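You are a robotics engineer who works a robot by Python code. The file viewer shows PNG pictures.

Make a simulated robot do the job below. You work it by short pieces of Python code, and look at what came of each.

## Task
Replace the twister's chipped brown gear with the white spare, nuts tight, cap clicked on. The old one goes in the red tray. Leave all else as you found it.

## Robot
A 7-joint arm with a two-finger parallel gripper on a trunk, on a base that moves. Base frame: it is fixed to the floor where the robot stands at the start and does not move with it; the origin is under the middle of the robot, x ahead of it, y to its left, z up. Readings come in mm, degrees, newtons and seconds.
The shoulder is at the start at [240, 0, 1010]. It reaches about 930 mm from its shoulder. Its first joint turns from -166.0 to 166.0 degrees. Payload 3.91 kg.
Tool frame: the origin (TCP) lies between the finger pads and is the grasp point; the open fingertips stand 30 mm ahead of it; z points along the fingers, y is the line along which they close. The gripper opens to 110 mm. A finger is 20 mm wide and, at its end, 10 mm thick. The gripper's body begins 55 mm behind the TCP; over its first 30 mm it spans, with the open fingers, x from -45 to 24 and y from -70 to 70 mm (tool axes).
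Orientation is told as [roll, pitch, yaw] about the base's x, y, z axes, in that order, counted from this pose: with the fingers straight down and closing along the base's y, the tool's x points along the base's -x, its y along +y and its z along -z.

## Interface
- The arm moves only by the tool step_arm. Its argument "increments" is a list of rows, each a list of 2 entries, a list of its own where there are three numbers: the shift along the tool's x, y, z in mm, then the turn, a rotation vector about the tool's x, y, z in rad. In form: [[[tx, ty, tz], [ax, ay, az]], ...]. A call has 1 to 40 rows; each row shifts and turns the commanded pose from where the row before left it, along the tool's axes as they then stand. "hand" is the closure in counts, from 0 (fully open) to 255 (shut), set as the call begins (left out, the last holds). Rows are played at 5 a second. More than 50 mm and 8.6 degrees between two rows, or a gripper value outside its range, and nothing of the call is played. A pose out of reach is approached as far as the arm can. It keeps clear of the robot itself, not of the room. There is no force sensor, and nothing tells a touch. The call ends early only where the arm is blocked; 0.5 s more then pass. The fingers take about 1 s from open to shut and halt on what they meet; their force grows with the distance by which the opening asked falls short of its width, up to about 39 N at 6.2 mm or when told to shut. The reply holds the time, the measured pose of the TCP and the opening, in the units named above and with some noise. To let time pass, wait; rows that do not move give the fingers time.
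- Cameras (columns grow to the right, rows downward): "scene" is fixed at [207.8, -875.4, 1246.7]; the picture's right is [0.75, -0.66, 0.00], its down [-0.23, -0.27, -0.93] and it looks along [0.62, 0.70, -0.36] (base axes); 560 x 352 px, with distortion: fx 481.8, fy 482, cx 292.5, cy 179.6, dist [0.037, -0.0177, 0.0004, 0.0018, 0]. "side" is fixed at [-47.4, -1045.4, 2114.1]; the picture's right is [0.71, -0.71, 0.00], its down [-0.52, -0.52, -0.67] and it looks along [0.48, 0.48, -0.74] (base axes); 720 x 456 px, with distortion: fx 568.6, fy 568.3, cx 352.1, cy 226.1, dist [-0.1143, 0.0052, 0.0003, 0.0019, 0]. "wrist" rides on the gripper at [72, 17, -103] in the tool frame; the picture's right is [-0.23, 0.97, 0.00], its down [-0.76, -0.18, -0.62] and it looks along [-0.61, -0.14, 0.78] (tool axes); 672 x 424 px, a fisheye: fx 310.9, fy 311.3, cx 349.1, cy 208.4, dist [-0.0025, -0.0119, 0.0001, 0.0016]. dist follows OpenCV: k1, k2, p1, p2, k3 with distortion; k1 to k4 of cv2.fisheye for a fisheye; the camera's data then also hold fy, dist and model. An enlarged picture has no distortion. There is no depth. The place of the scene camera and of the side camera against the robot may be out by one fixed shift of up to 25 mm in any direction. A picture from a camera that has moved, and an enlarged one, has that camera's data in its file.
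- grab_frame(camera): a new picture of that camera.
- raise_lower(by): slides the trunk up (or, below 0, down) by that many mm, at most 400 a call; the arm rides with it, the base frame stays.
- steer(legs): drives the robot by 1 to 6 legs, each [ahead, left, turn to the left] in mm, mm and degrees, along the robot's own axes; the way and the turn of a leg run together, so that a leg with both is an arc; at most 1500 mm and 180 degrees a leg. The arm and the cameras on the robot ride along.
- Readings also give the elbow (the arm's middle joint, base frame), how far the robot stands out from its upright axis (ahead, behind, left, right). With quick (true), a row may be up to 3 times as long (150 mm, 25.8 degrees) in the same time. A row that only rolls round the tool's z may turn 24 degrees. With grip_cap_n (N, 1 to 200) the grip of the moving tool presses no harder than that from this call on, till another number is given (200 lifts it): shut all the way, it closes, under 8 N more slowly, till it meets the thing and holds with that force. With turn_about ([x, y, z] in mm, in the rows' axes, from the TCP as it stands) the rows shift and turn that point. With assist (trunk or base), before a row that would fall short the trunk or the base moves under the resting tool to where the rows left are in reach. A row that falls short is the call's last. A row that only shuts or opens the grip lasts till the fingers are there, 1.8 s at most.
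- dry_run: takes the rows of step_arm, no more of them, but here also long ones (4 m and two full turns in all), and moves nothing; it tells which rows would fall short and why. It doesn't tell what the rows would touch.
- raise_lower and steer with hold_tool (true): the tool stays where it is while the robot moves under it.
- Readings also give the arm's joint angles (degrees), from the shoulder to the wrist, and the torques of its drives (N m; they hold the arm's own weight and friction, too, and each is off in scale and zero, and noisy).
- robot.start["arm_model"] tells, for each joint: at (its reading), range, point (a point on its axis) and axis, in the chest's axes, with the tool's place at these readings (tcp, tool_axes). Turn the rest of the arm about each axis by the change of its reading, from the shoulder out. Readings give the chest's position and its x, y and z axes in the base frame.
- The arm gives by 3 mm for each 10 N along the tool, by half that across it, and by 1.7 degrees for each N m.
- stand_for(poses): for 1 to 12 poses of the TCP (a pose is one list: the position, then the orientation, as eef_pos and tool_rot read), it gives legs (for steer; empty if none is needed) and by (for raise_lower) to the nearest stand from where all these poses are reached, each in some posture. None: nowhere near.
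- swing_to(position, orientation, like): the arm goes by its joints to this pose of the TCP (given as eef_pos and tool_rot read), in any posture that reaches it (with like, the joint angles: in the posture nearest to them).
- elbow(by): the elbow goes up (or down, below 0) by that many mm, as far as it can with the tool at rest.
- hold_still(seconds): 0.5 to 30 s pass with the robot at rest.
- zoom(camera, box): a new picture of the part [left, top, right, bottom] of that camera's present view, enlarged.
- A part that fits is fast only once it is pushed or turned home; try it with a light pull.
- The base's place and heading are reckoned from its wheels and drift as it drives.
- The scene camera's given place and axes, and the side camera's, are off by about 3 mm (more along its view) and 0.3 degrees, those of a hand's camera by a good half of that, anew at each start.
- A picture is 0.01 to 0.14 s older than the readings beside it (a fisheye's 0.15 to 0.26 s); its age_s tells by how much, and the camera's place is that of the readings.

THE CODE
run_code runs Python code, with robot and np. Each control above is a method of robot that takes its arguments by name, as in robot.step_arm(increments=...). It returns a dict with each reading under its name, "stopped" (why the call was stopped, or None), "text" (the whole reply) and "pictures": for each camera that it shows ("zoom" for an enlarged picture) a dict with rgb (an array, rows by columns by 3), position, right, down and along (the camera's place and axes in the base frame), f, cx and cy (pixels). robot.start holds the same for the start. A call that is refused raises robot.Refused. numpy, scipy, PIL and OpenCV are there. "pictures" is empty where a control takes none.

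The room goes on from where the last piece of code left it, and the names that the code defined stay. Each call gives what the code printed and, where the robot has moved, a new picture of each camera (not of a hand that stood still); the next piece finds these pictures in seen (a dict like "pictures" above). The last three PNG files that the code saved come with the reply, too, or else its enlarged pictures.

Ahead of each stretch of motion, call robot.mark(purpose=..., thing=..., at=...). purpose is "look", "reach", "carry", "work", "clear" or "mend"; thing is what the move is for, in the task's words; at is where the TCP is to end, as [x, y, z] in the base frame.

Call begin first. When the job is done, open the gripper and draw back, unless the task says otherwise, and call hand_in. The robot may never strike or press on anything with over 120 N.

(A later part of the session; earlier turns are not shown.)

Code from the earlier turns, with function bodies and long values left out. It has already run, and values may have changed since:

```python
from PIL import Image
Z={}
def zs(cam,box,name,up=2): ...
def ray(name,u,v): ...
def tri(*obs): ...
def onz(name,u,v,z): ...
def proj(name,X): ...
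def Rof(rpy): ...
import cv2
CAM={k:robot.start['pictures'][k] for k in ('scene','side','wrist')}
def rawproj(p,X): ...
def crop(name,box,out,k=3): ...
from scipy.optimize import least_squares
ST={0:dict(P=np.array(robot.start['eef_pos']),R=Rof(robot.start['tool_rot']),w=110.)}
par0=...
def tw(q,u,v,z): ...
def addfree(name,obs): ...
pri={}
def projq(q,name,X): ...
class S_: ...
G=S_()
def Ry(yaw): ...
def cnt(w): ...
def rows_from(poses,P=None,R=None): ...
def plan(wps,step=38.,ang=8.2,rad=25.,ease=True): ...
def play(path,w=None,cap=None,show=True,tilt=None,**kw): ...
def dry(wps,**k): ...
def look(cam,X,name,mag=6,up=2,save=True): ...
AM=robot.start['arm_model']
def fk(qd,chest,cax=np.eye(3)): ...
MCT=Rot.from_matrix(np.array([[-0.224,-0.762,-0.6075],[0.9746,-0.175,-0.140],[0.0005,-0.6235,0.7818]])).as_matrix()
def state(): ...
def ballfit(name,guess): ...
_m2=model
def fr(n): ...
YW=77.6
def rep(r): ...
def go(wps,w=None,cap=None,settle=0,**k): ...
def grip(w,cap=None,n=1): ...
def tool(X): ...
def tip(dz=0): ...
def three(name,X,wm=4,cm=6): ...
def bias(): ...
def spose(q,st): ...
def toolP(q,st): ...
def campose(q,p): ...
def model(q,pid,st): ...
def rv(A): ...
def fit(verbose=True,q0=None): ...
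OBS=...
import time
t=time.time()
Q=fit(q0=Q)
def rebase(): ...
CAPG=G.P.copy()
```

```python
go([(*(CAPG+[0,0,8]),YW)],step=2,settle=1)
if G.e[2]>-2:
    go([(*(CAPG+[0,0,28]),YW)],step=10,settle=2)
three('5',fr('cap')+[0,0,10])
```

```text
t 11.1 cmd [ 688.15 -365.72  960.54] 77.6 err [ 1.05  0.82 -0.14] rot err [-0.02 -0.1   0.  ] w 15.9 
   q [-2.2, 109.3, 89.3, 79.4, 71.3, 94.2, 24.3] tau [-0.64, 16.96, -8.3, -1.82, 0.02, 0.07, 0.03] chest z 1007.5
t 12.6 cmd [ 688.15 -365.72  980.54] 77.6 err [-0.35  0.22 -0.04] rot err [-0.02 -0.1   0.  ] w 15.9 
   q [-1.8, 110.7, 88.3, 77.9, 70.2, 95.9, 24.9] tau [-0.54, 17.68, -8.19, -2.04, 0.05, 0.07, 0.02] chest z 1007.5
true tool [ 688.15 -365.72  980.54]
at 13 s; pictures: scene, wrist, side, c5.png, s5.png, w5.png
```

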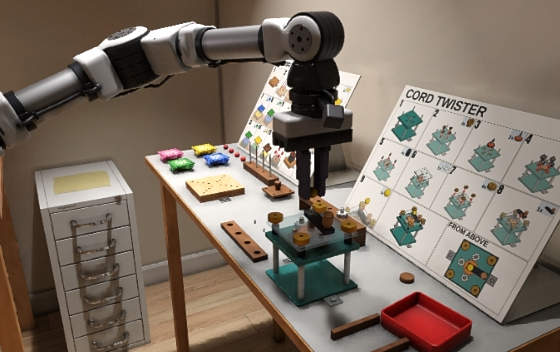

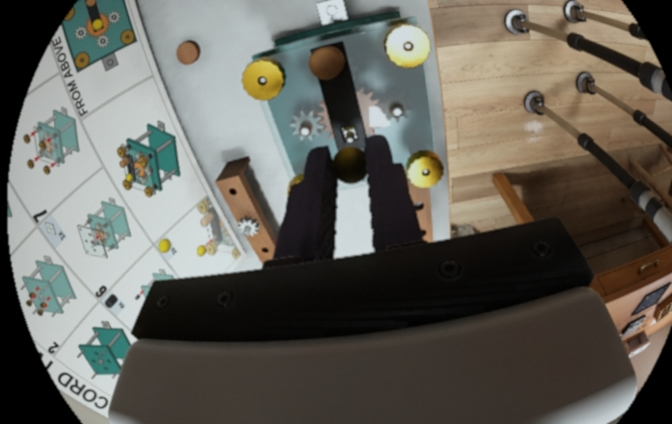

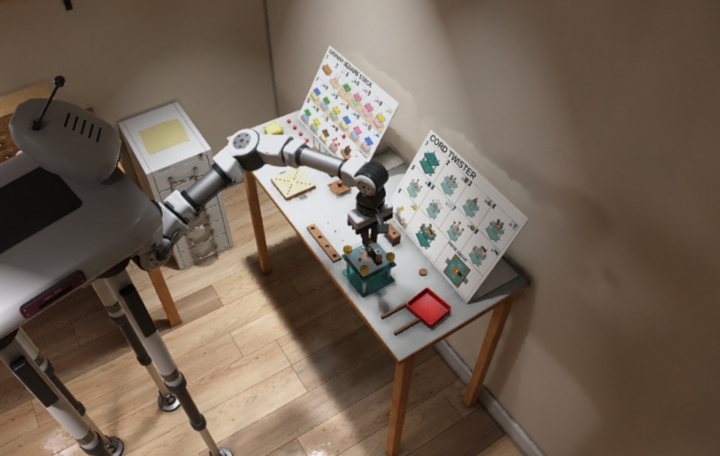

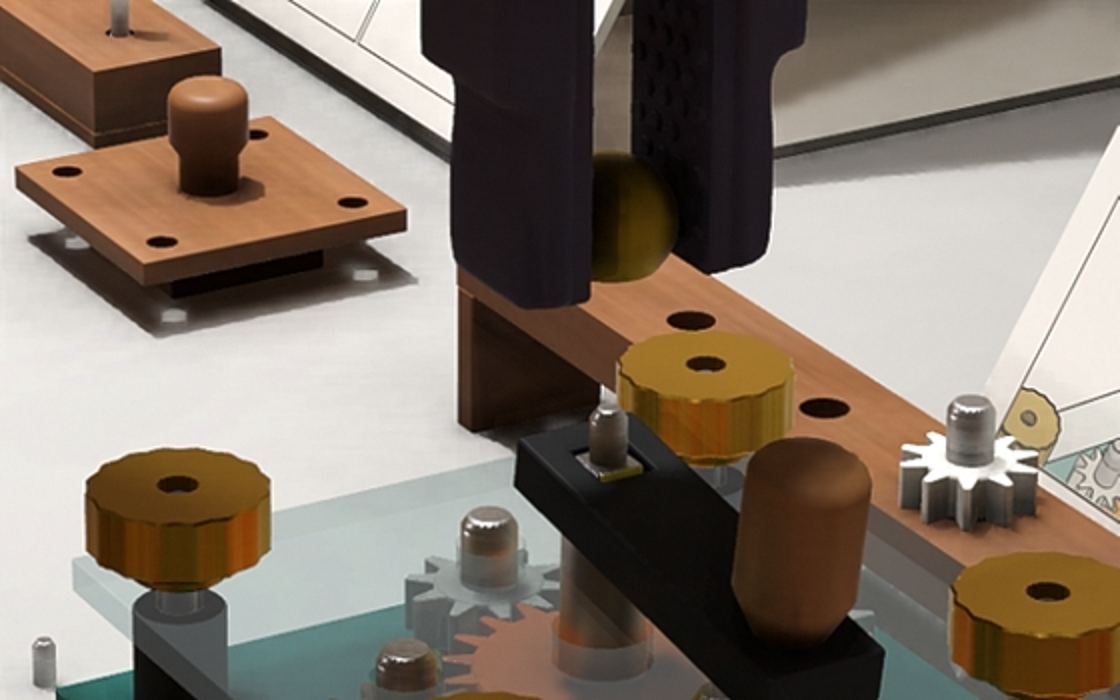

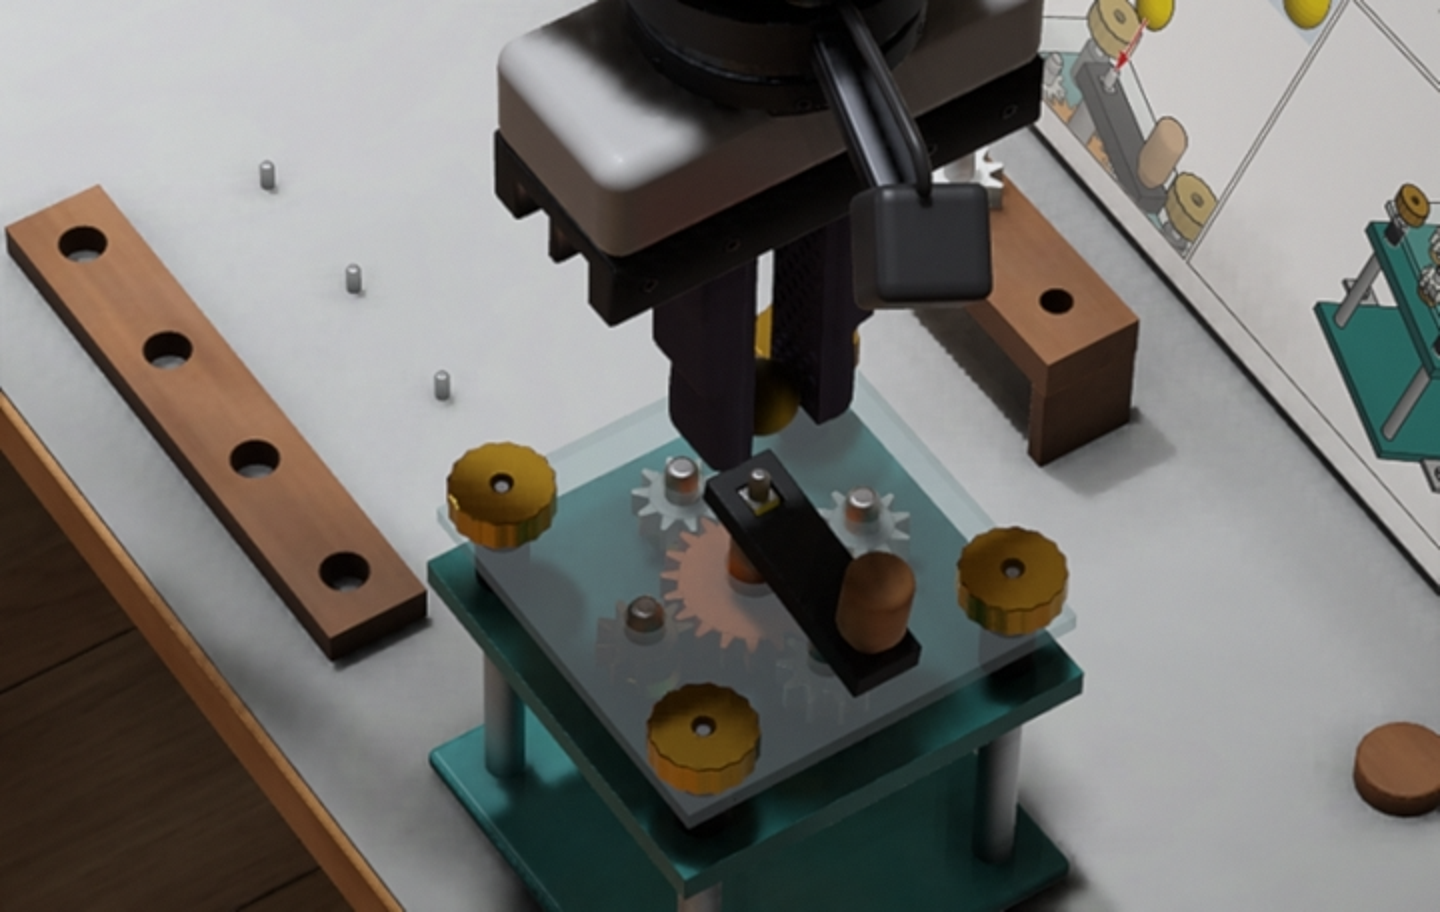

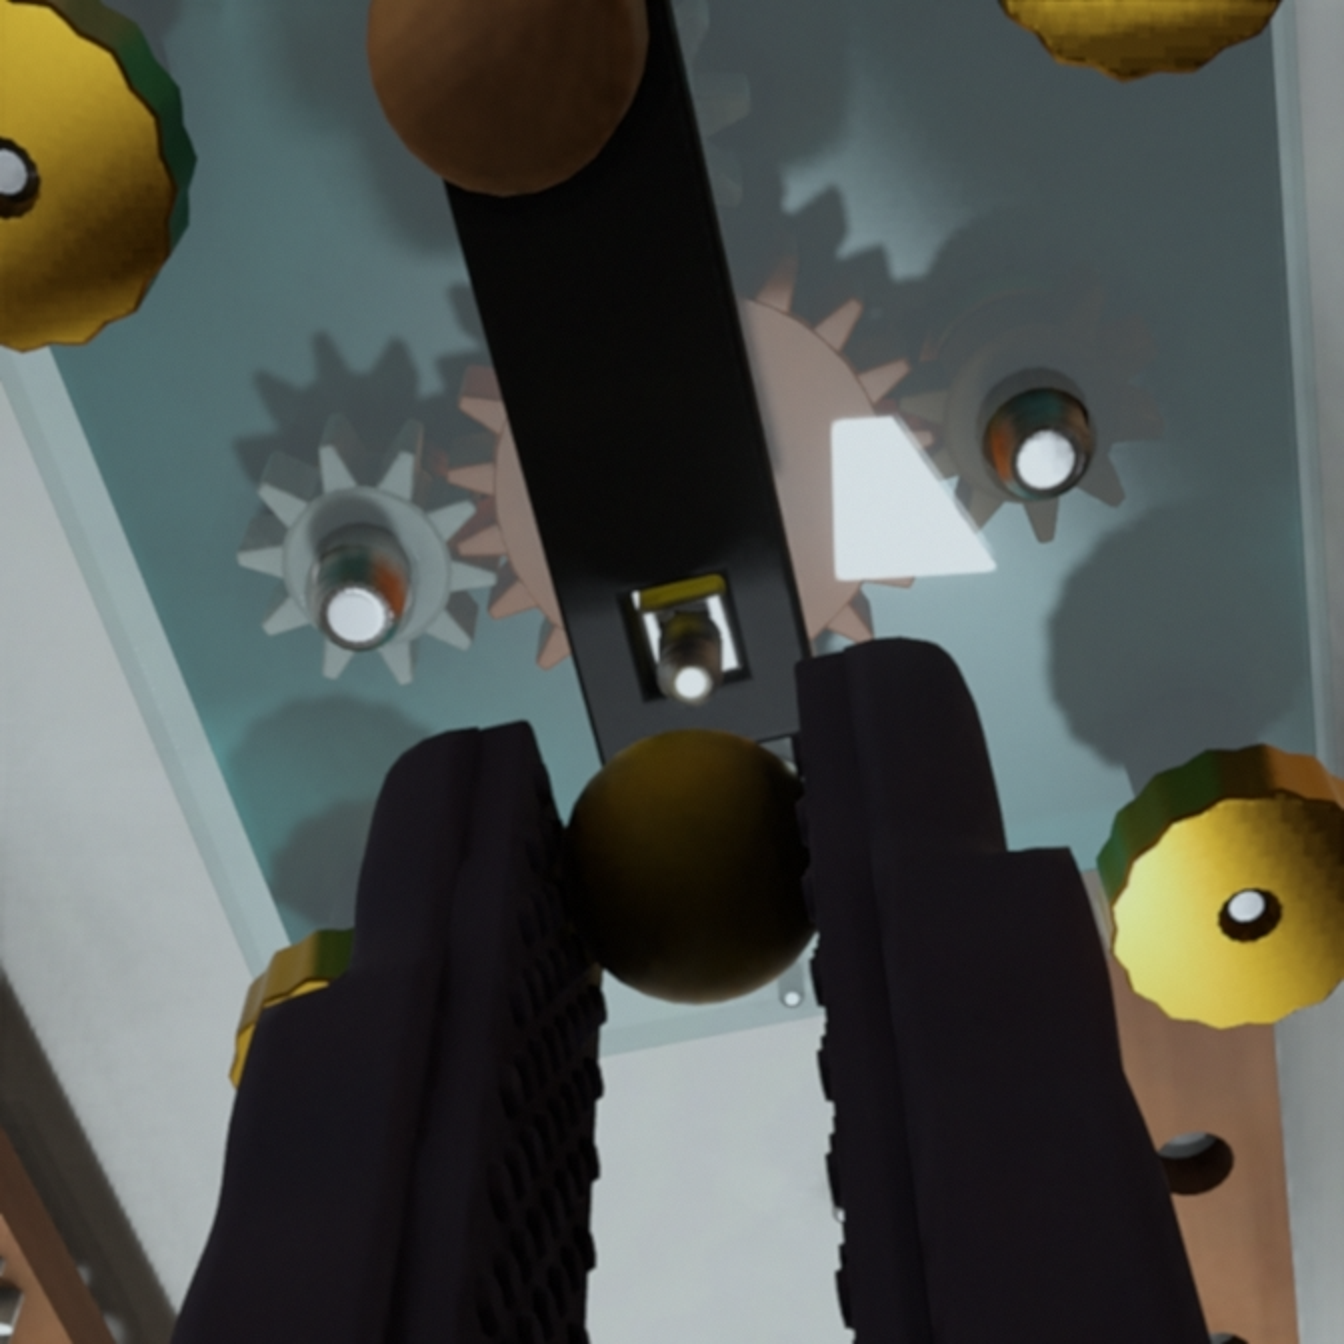

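```python
def ray(name,u,v):
    p=Z[name];up=p['up'];C,M=campose(Q,p)
    u=(u+.5)/up-.5; v=(v+.5)/up-.5
    d=M@np.array([(u-p['cx'])/p['f'],(v-p['cy'])/p['f'],1]);return C,d/np.linalg.norm(d)
def proj(name,X): return projq(Q,name,X)
def uv(X):
    a=np.radians(Q['yaw']);d=np.asarray(X)[:2]-[Q['cx'],Q['cy']]
    return np.array([d[0]*np.cos(a)+d[1]*np.sin(a),-d[0]*np.sin(a)+d[1]*np.cos(a),X[2]])
def T(u,v,z): return tw(Q,u,v,z)
OBS+=[('w5',1046,460,'gear:N'),('w5',356,615,'gear:F'),('w5',1250,914,'nut:NL'),('w5',11,178,'nut:FR'),('w5',797,661,'tip:1:1'),('w5',528,720,'tip:1:-1'),
('c5',591,301,'tip:1:1'),('s5',751,462,'tip:1:1'),('s5',818,424,'tip:1:-1'),('c5',708,274,'tip:1:-1')]
addfree('pintop',[('w5',691,683),('c5',608,408),('s5',759,475)])
Q=fit(q0=Q,verbose=False)
print({k:round(Q[k],2) for k in('cx','cy','yaw','znut','zlt','zlb','zpt','zg','ox','oy','oz')},[round(Q[f'P5_{i}'],2) for i in range(6)])
for k in Q:
    if k.endswith('_x'): print(k[:-2],uv(fr(k[:-2])))
ZT=799.5
for nm,a in dict(boardR=('s_tray',1196,496,ZT),board2=('s_tray',760,5,ZT),edge1=('s_tray',385,910,ZT),edge2=('s_tray',2,408,ZT),edgeR=('s_tray',800,890,ZT),edgeR2=('s_tray',1438,510,ZT),
   r2a=('s_tray',470,789,813),r2a2=('s_tray',455,770,813),r2b=('s_tray',714,652,813),r1a2=('s_tray',325,607,813),r1b=('s_tray',579,495,813)).items(): print(nm,uv(onz(*a)))
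for o in [(('s_tray',788,327),('c_tray',708,254)),(('s_tray',1030,528),('c_tray',1064,455)),(('s_tray',828,699),('c_tray',828,612)),(('s_tray',584,487),('c_tray',472,388))]:
    X,e=tri(*o);print('tray',uv(X),e)
def rawray(cam,u,v):
    p=dict(CAM[cam]);K=np.array([[p['f'],0,p['cx']],[0,p['fy'],p['cy']],[0,0,1]])
    x=cv2.undistortPoints(np.array([[[u,v]]],float),K,np.array(p['dist'],float)).ravel();p['cam']=cam
    C,M=campose(Q,p);d=M@np.r_[x,1];return C,d/np.linalg.norm(d)
def trir(a,b):
    A=np.zeros((3,3));y=np.zeros(3)
    for c,d in (rawray('scene',*a),rawray('side',*b)):
        M=np.eye(3)-np.outer(d,d);A+=M;y+=M@c
    return np.linalg.solve(A,y)
print('board top left',uv(trir((406,85),(431,130))))
bf=ballfit('w5',(697,866,136));print(bf)
C,d=ray('w5',bf[0],bf[1]);print('ball in tool',ST[5]['Rc'].T@(C+d*9/np.sin(bf[2])-toolP(Q,5)))
```

```text
{'cx': np.float64(688.27), 'cy': np.float64(-365.3), 'yaw': np.float64(-12.38), 'znut': np.float64(910.6), 'zlt': np.float64(897.37), 'zlb': np.float64(892.73), 'zpt': np.float64(877.03), 'zg': np.float64(901.38), 'ox': np.float64(-0.06), 'oy': np.float64(0.01), 'oz': np.float64(-0.14)} [np.float64(-0.12), np.float64(-0.35), np.float64(-0.16), np.float64(0.04), np.float64(-0.07), np.float64(0.0)]
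hole4 [-44.94 111.16 809.44]
hole3 [-44.85 154.55 809.24]
hole2 [-44.89 197.54 809.22]
puck [139.48 -75.57 807.57]
rail1a [ -49.53 -142.87  811.93]
rail1b [  29.1  -137.32  813.28]
rail2b [  29.9  -196.84  812.74]
rail1bot [ -49.34 -143.84  799.84]
strip_corner [-59.12  94.58 809.64]
rack5 [137.65  68.46 838.75]
rackc [124.27  53.59 836.66]
pin3 [  9.9  153.72 807.52]
pin2 [ 10.19 197.81 806.05]
tabc [-11.22 -77.26 801.3 ]
tabd [ 11.48 -77.57 801.86]
spare [137.01 110.99 857.14]
pin1 [ 10.39 240.61 806.12]
cap [ -0.14  -0.81 928.71]
pintop [  0.18  -0.49 929.28]
boardR [ 177.98 -229.56  799.5 ]
board2 [183.67 -25.51 799.5 ]
edge1 [ -84.44 -214.79  799.5 ]
edge2 [-83.16 -26.55 799.5 ]
edgeR [  10.16 -268.54  799.5 ]
edgeR2 [ 230.94 -269.11  799.5 ]
r2a [ -50.07 -203.52  813.  ]
r2a2 [ -50.03 -196.7   813.  ]
r2b [  29.31 -204.4   813.  ]
r1a2 [ -50.01 -136.52  813.  ]
r1b [  28.85 -144.26  813.  ]
tray [ 105.39 -135.38  823.6 ] [0.7, 0.7]
tray [ 121.17 -223.13  821.23] [0.2, 0.2]
tray [  40.68 -237.73  824.25] [0.3, 0.3]
tray [  26.77 -148.22  823.31] [0.0, 0.0]
board top left [ 338.39  183.7  1064.73]
(np.float64(696.8753231844066), np.float64(866.9576743865462), np.float64(0.060030339297591065), 61, np.float64(0.3250859933727968))
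ball in tool [-1.22 -0.15 25.71]
at 13 s; pictures: none, as the robot has not moved
```

```python
def crop(name,box,out,k=3,gam=1.,draw=None):
    p=Z[name];up=p['up'];l,t,r,b=[int(max(v,0)//up) for v in box]
    a=p['rgb'][t:b,l:r]
    q=dict(p);q['rgb']=a;q['cx']=p['cx']-l;q['cy']=p['cy']-t;q['up']=up*k;Z[out]=q
    show(out,gam=gam,draw=draw)
def show(name,gam=1.,draw=None,out=None):
    p=Z[name];a=(255*(p['rgb']/255.)**gam).astype(np.uint8);up=p['up']
    im=cv2.resize(a,None,fx=up,fy=up,interpolation=cv2.INTER_CUBIC)
    for pts,col in (draw or []):
        pp=proj(name,np.array(pts,float).reshape(-1,3))
        if len(pp)==1: cv2.drawMarker(im,tuple(int(round(x)) for x in pp[0]),col,cv2.MARKER_CROSS,14,1)
        else: cv2.polylines(im,[np.round(pp*16).astype(np.int32)],False,col,1,cv2.LINE_AA,4)
    Image.fromarray(im).save((out or name)+'.png')
def circ(C,r,n=(0,0,1)):
    n=np.array(n,float);n/=np.linalg.norm(n);a=np.cross(n,[.3,.9,.1]);a/=np.linalg.norm(a);b=np.cross(n,a)
    t=np.linspace(0,2*np.pi,49)[:,None];return np.array(C)+r*(np.cos(t)*a+np.sin(t)*b)
def sph(name,C,r): return circ(C,r,np.array(C)-campose(Q,Z[name])[0])
B,e=tri(('w5',696.9,867),('c5',611,219));print(B,e,tool(B))
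crop('c5',[480,120,760,520],'k1',3,.5,[(sph('c5',B,9),(0,255,0))])
p=robot.zoom(camera='scene',box=[205,130,275,174])['pictures']['zoom']
Image.fromarray(p['rgb']).resize((1120,700),Image.BICUBIC).save('k2.png')
```

```text
[ 688.09 -365.81  956.23] [0.1, 0.1] [-0.18  0.02 24.14]
at 13 s; pictures: k1.png, k2.png
```

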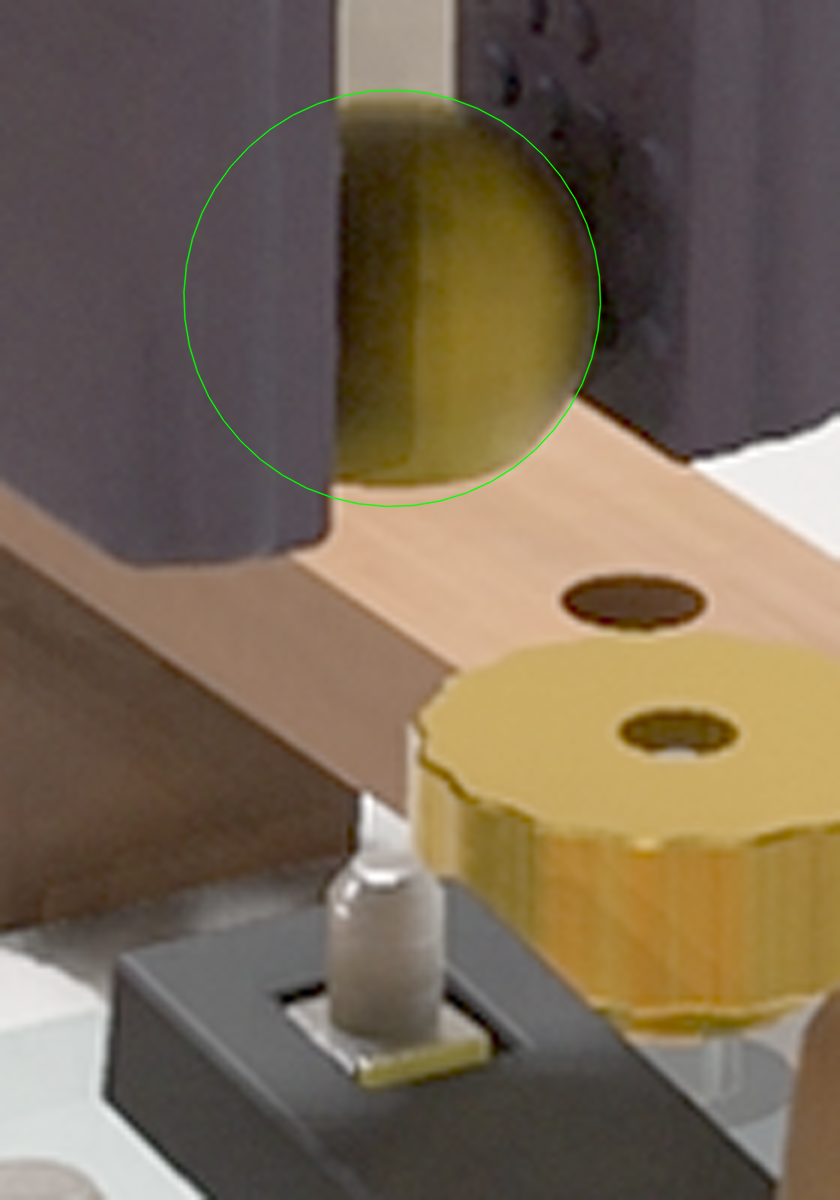

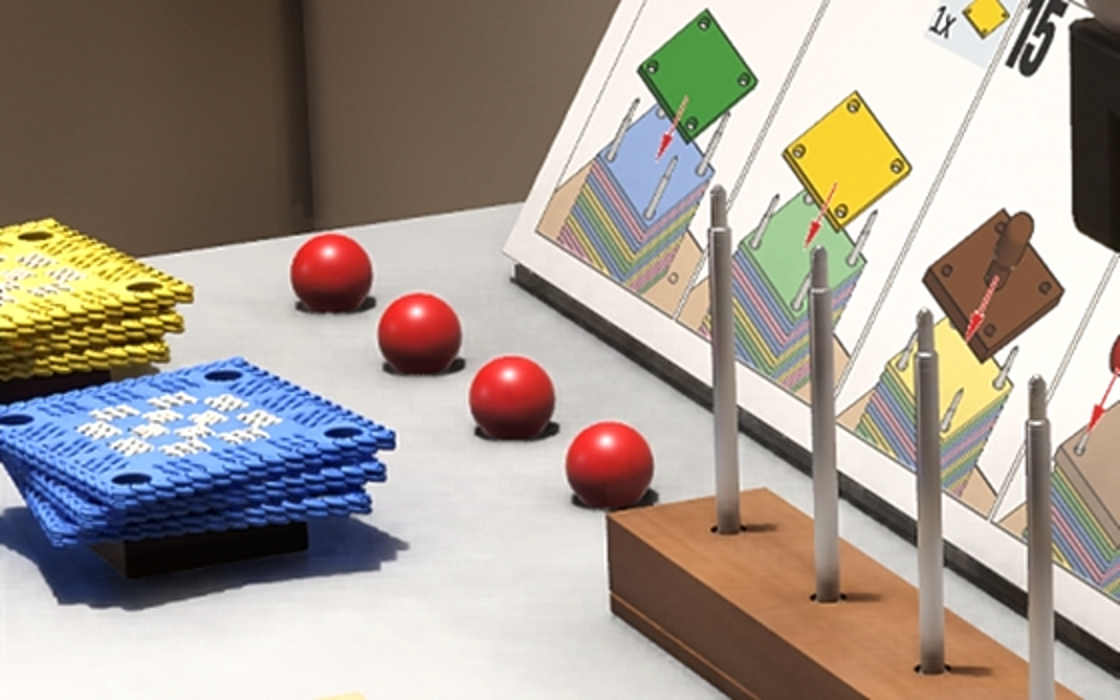

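```python
def W(u,v,z,yaw): return (*T(u,v,z),yaw)
CAPP=T(139.5,-75.6,838.9)
robot.mark(purpose='carry',thing='yellow cap',at=list(CAPP))
path=plan([W(139.5,-75.6,955,YW),W(139.5,-75.6,848,YW)],rad=45)
path+=[np.r_[CAPP+[0,0,d],YW] for d in (5,2,.6,0,0,0)]
play(path)
three('6',CAPP+[0,0,-25])
```

```text
t 14.3 cmd [ 808.32 -469.05  838.9 ] 77.6 err [-21.62  20.55 116.6 ] rot err [ 0.08 -0.12 -0.  ] w 15.9 
   q [34.1, 103.1, 99.3, 10.6, 78.6, 101.1, 57.6] tau [-0.79, 23.73, -1.53, -0.54, 0.05, 0.02, -0.03] chest z 1007.6
true tool [ 808.26 -469.03  838.76]
at 14 s; pictures: scene, wrist, side, c6.png, s6.png, w6.png
```

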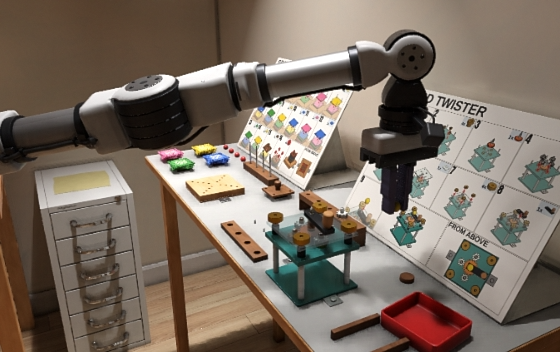

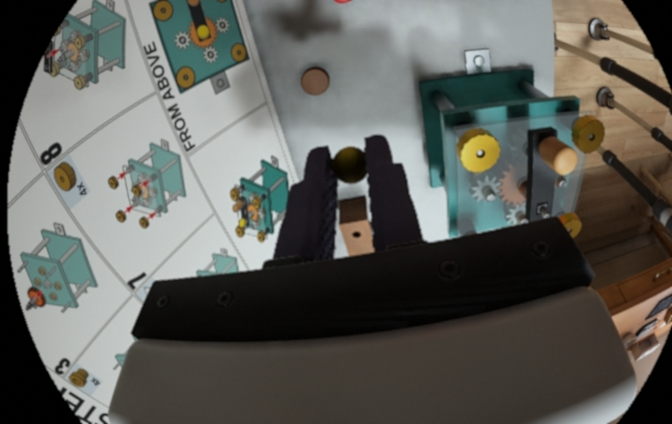

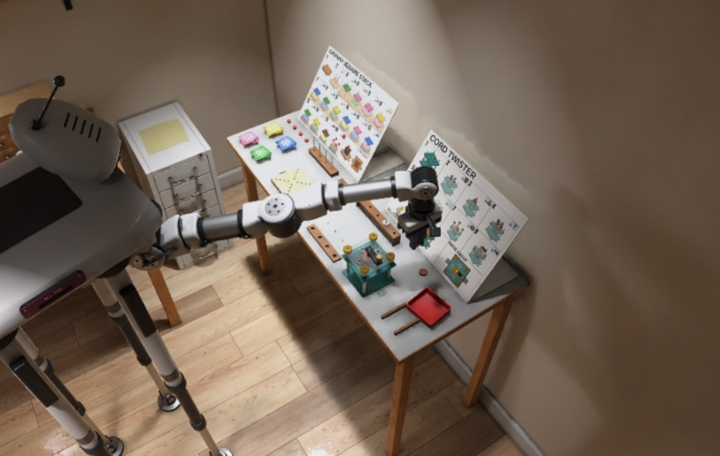

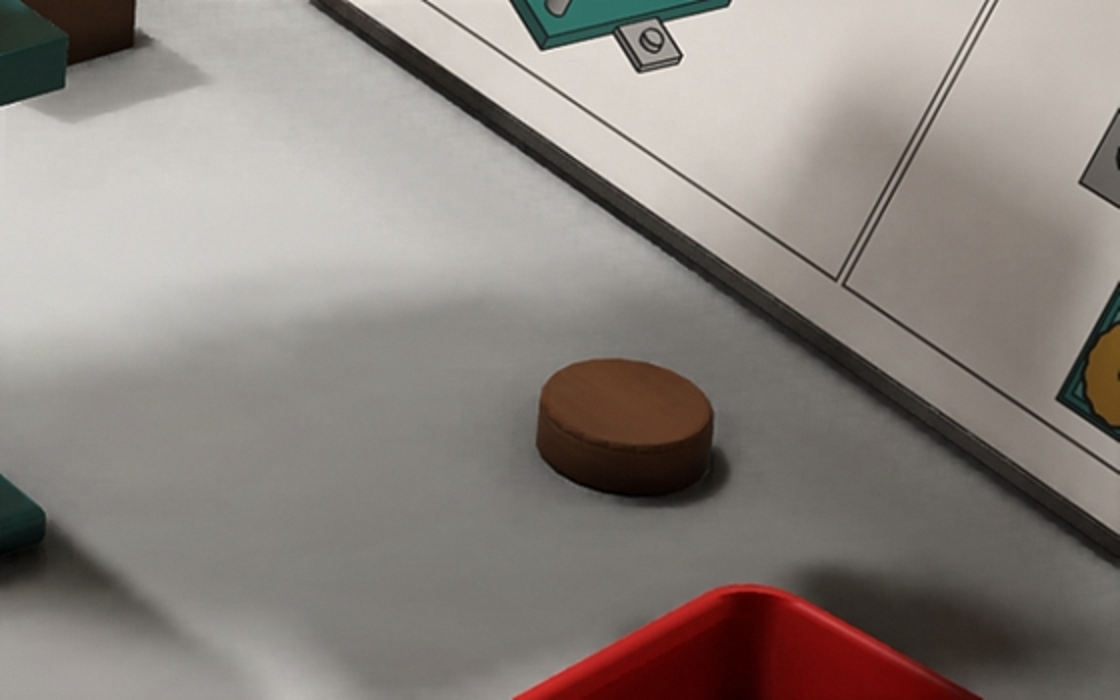

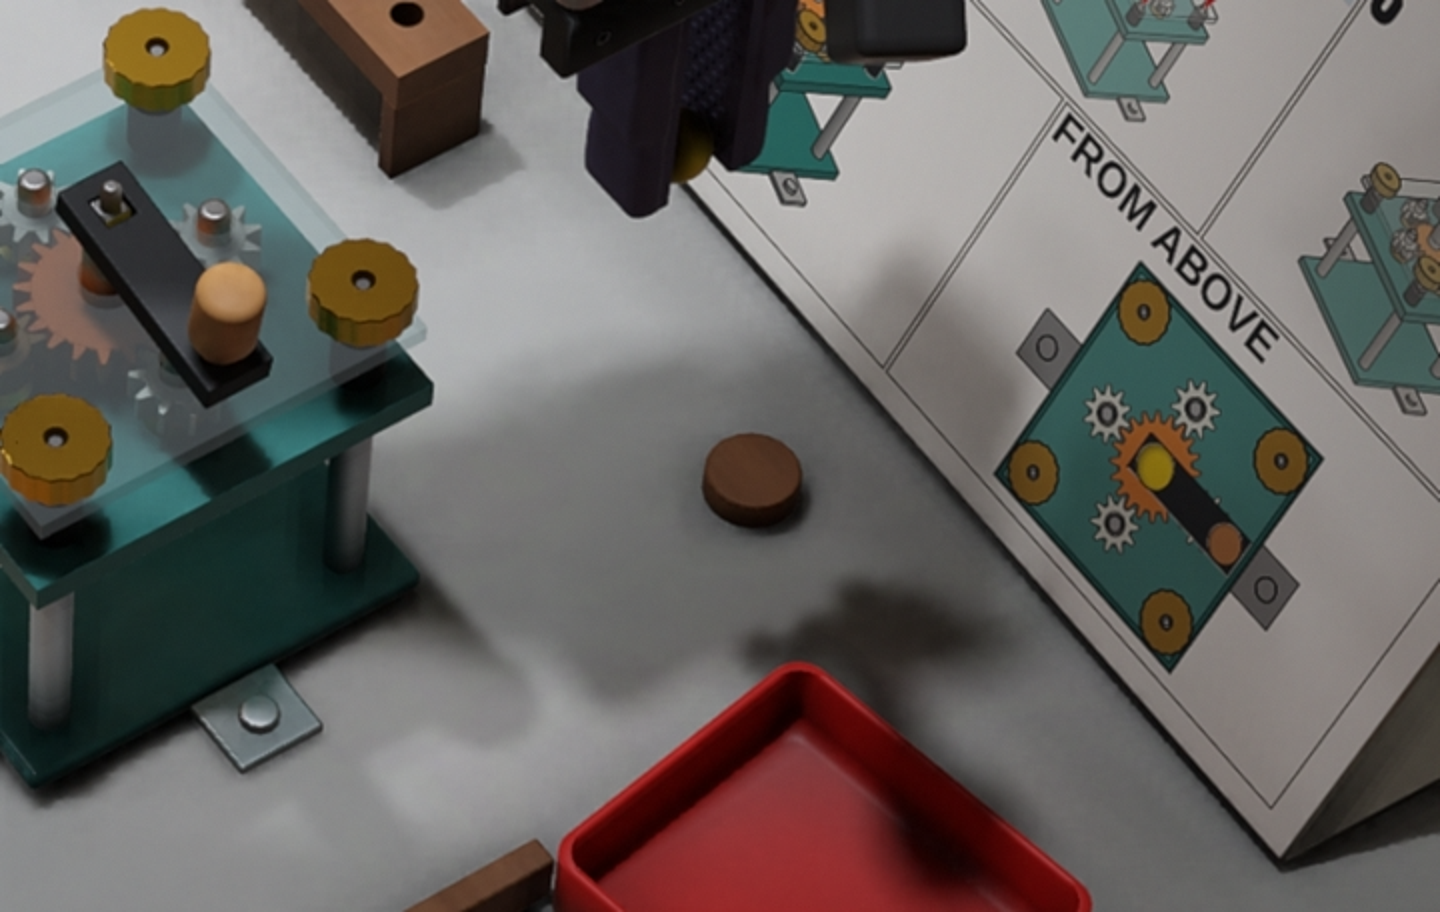

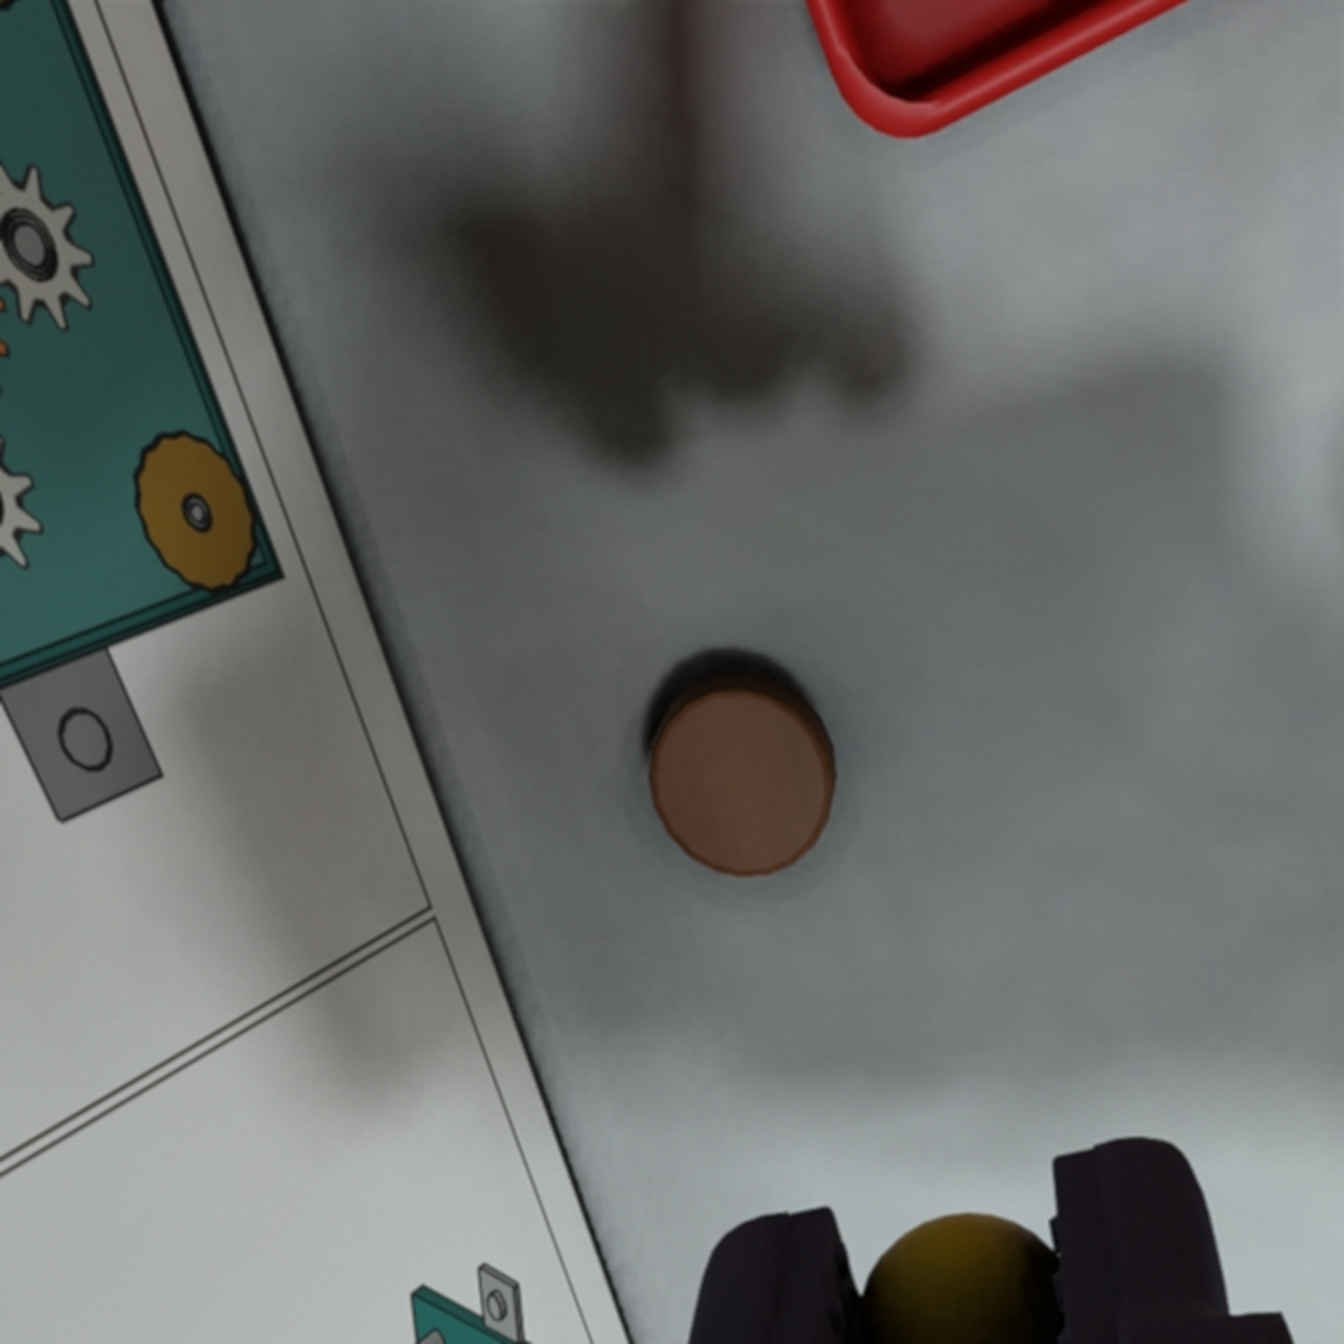

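```python
print(G.r['text'])
poses=[[*map(float,T(u,v,z)),0,0,y] for u,v,z,y in [(139.5,-75.6,960,77.6),(139.5,-75.6,839,77.6),(74,-186,960,77.6),(74,-186,850,77.6),(137,111,960,77.6),(-42,42,935,77.6),(-32,-170,840,-12.4)]]
print(robot.stand_for(poses=poses)['text'])
pts=np.array(AM['point']);print(np.linalg.norm(pts[3]-pts[1]),np.linalg.norm(pts[5]-pts[3]))
for p in poses: print(np.round(p[:3]),[round(np.linalg.norm(np.array(p[:3])+[0,0,205]-s)) for s in ([240,0,1007],[310,-60,1007])])
```

```text
time_s: 14.3
eef_pos: [786.7, -448.5, 955.5]
tool_rot: [-0.1, -0.1, 77.6]
grip_width: 15.9
joint angles: [34.1, 103.1, 99.3, 10.6, 78.6, 101.1, 57.6]
joint torques: [-0.79, 23.73, -1.53, -0.54, 0.05, 0.02, -0.03]
elbow: [512.1, -226.2, 1082.5]
out of reach, approached as far as the arm can: row 5 (row 5: the arm is stretched; short by 9.0 mm and 0.0 degrees)
joints allow a turn about the tool's z of: [110.0, -230.0]
trunk travel left (down, up): [-525.0, 157.0]
robot x, y, heading: [0.8, 0.4, -0.1]
stands out: [846.0, 340.0, 340.0, 545.0]
chest position: [140.1, -0.3, 1007.6]
chest axes: [[1.0, 0.0001, -0.0001], [-0.0001, 1.0, -0.0002], [0.0001, 0.0002, 1.0]]
legs: [[150.0, -150.0, 0.0]]
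by: 0.0
361.7457947233112 361.6844066309743
[ 808. -469.  960.] [754, 664]
[ 808. -469.  839.] [738, 646]
[ 721. -563.  960.] [757, 668]
[ 721. -563.  850.] [742, 651]
[ 846. -286.  960.] [688, 603]
[ 656. -315.  935.] [539, 450]
[ 621. -524.  840.] [649, 560]
at 14 s; pictures: scene, wrist, side
```

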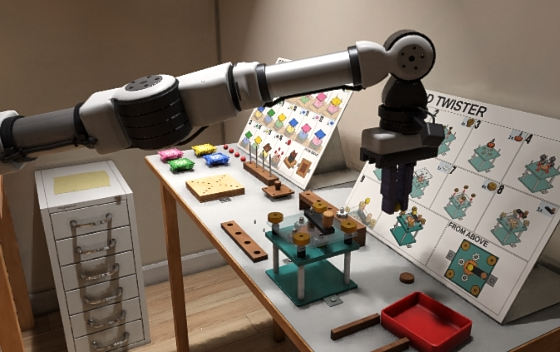

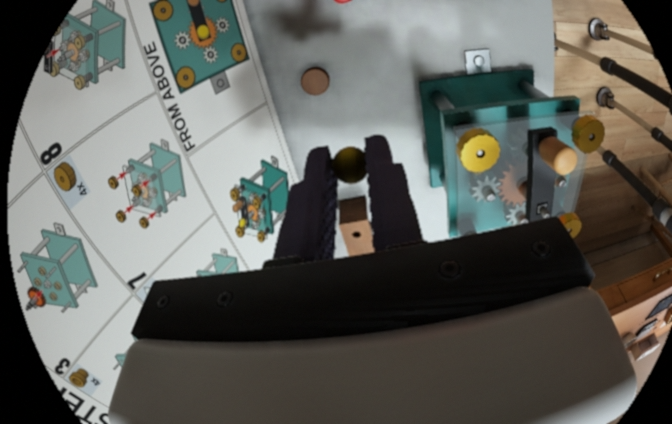

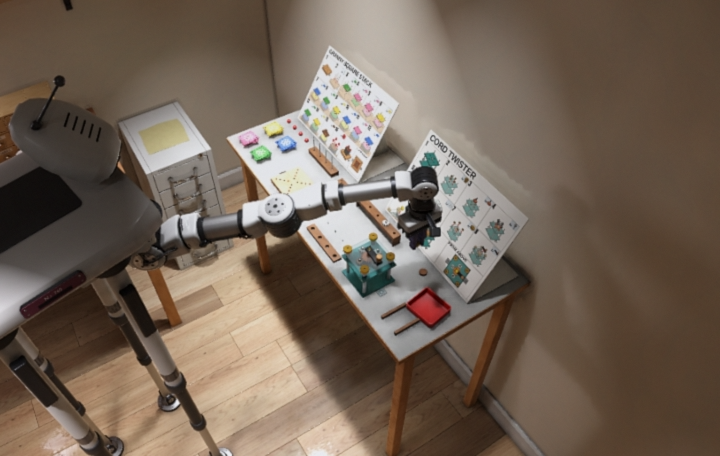

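```python
robot.mark(purpose='carry',thing='yellow cap',at=list(CAPP))
r=robot.steer(legs=[[70,-75,0]],hold_tool=True)
print(r['text'])
G.r=r;G.P=np.array(r['eef_pos']);G.R=Ry(YW)
time.sleep(.6)
state();ST[G.n]['sc']=5
look('wrist',T(30,0,890),'w7',mag=2.4);look('scene',tip(),'c7');look('side',tip(),'s7')
```

```text
time_s: 15.2
eef_pos: [786.6, -448.2, 955.5]
tool_rot: [-0.2, 0.0, 77.6]
grip_width: 15.9
joint angles: [38.5, 102.2, 100.2, 2.0, 79.6, 101.7, 61.9]
joint torques: [-0.46, 22.66, -0.24, -0.55, 0.09, 0.18, 0.03]
elbow: [495.7, -247.4, 1080.6]
trunk travel left (down, up): [-526.0, 157.0]
robot x, y, heading: [2.9, 1.8, 0.3]
stands out: [845.0, 340.0, 340.0, 543.0]
chest position: [140.9, -1.0, 1011.4]
chest axes: [[1.0, 0.0, 0.0001], [0.0, 1.0, 0.0], [-0.0001, 0.0, 1.0]]
cut short: leg 1
at 15 s; pictures: scene, wrist, side, w7.png, c7.png, s7.png
```

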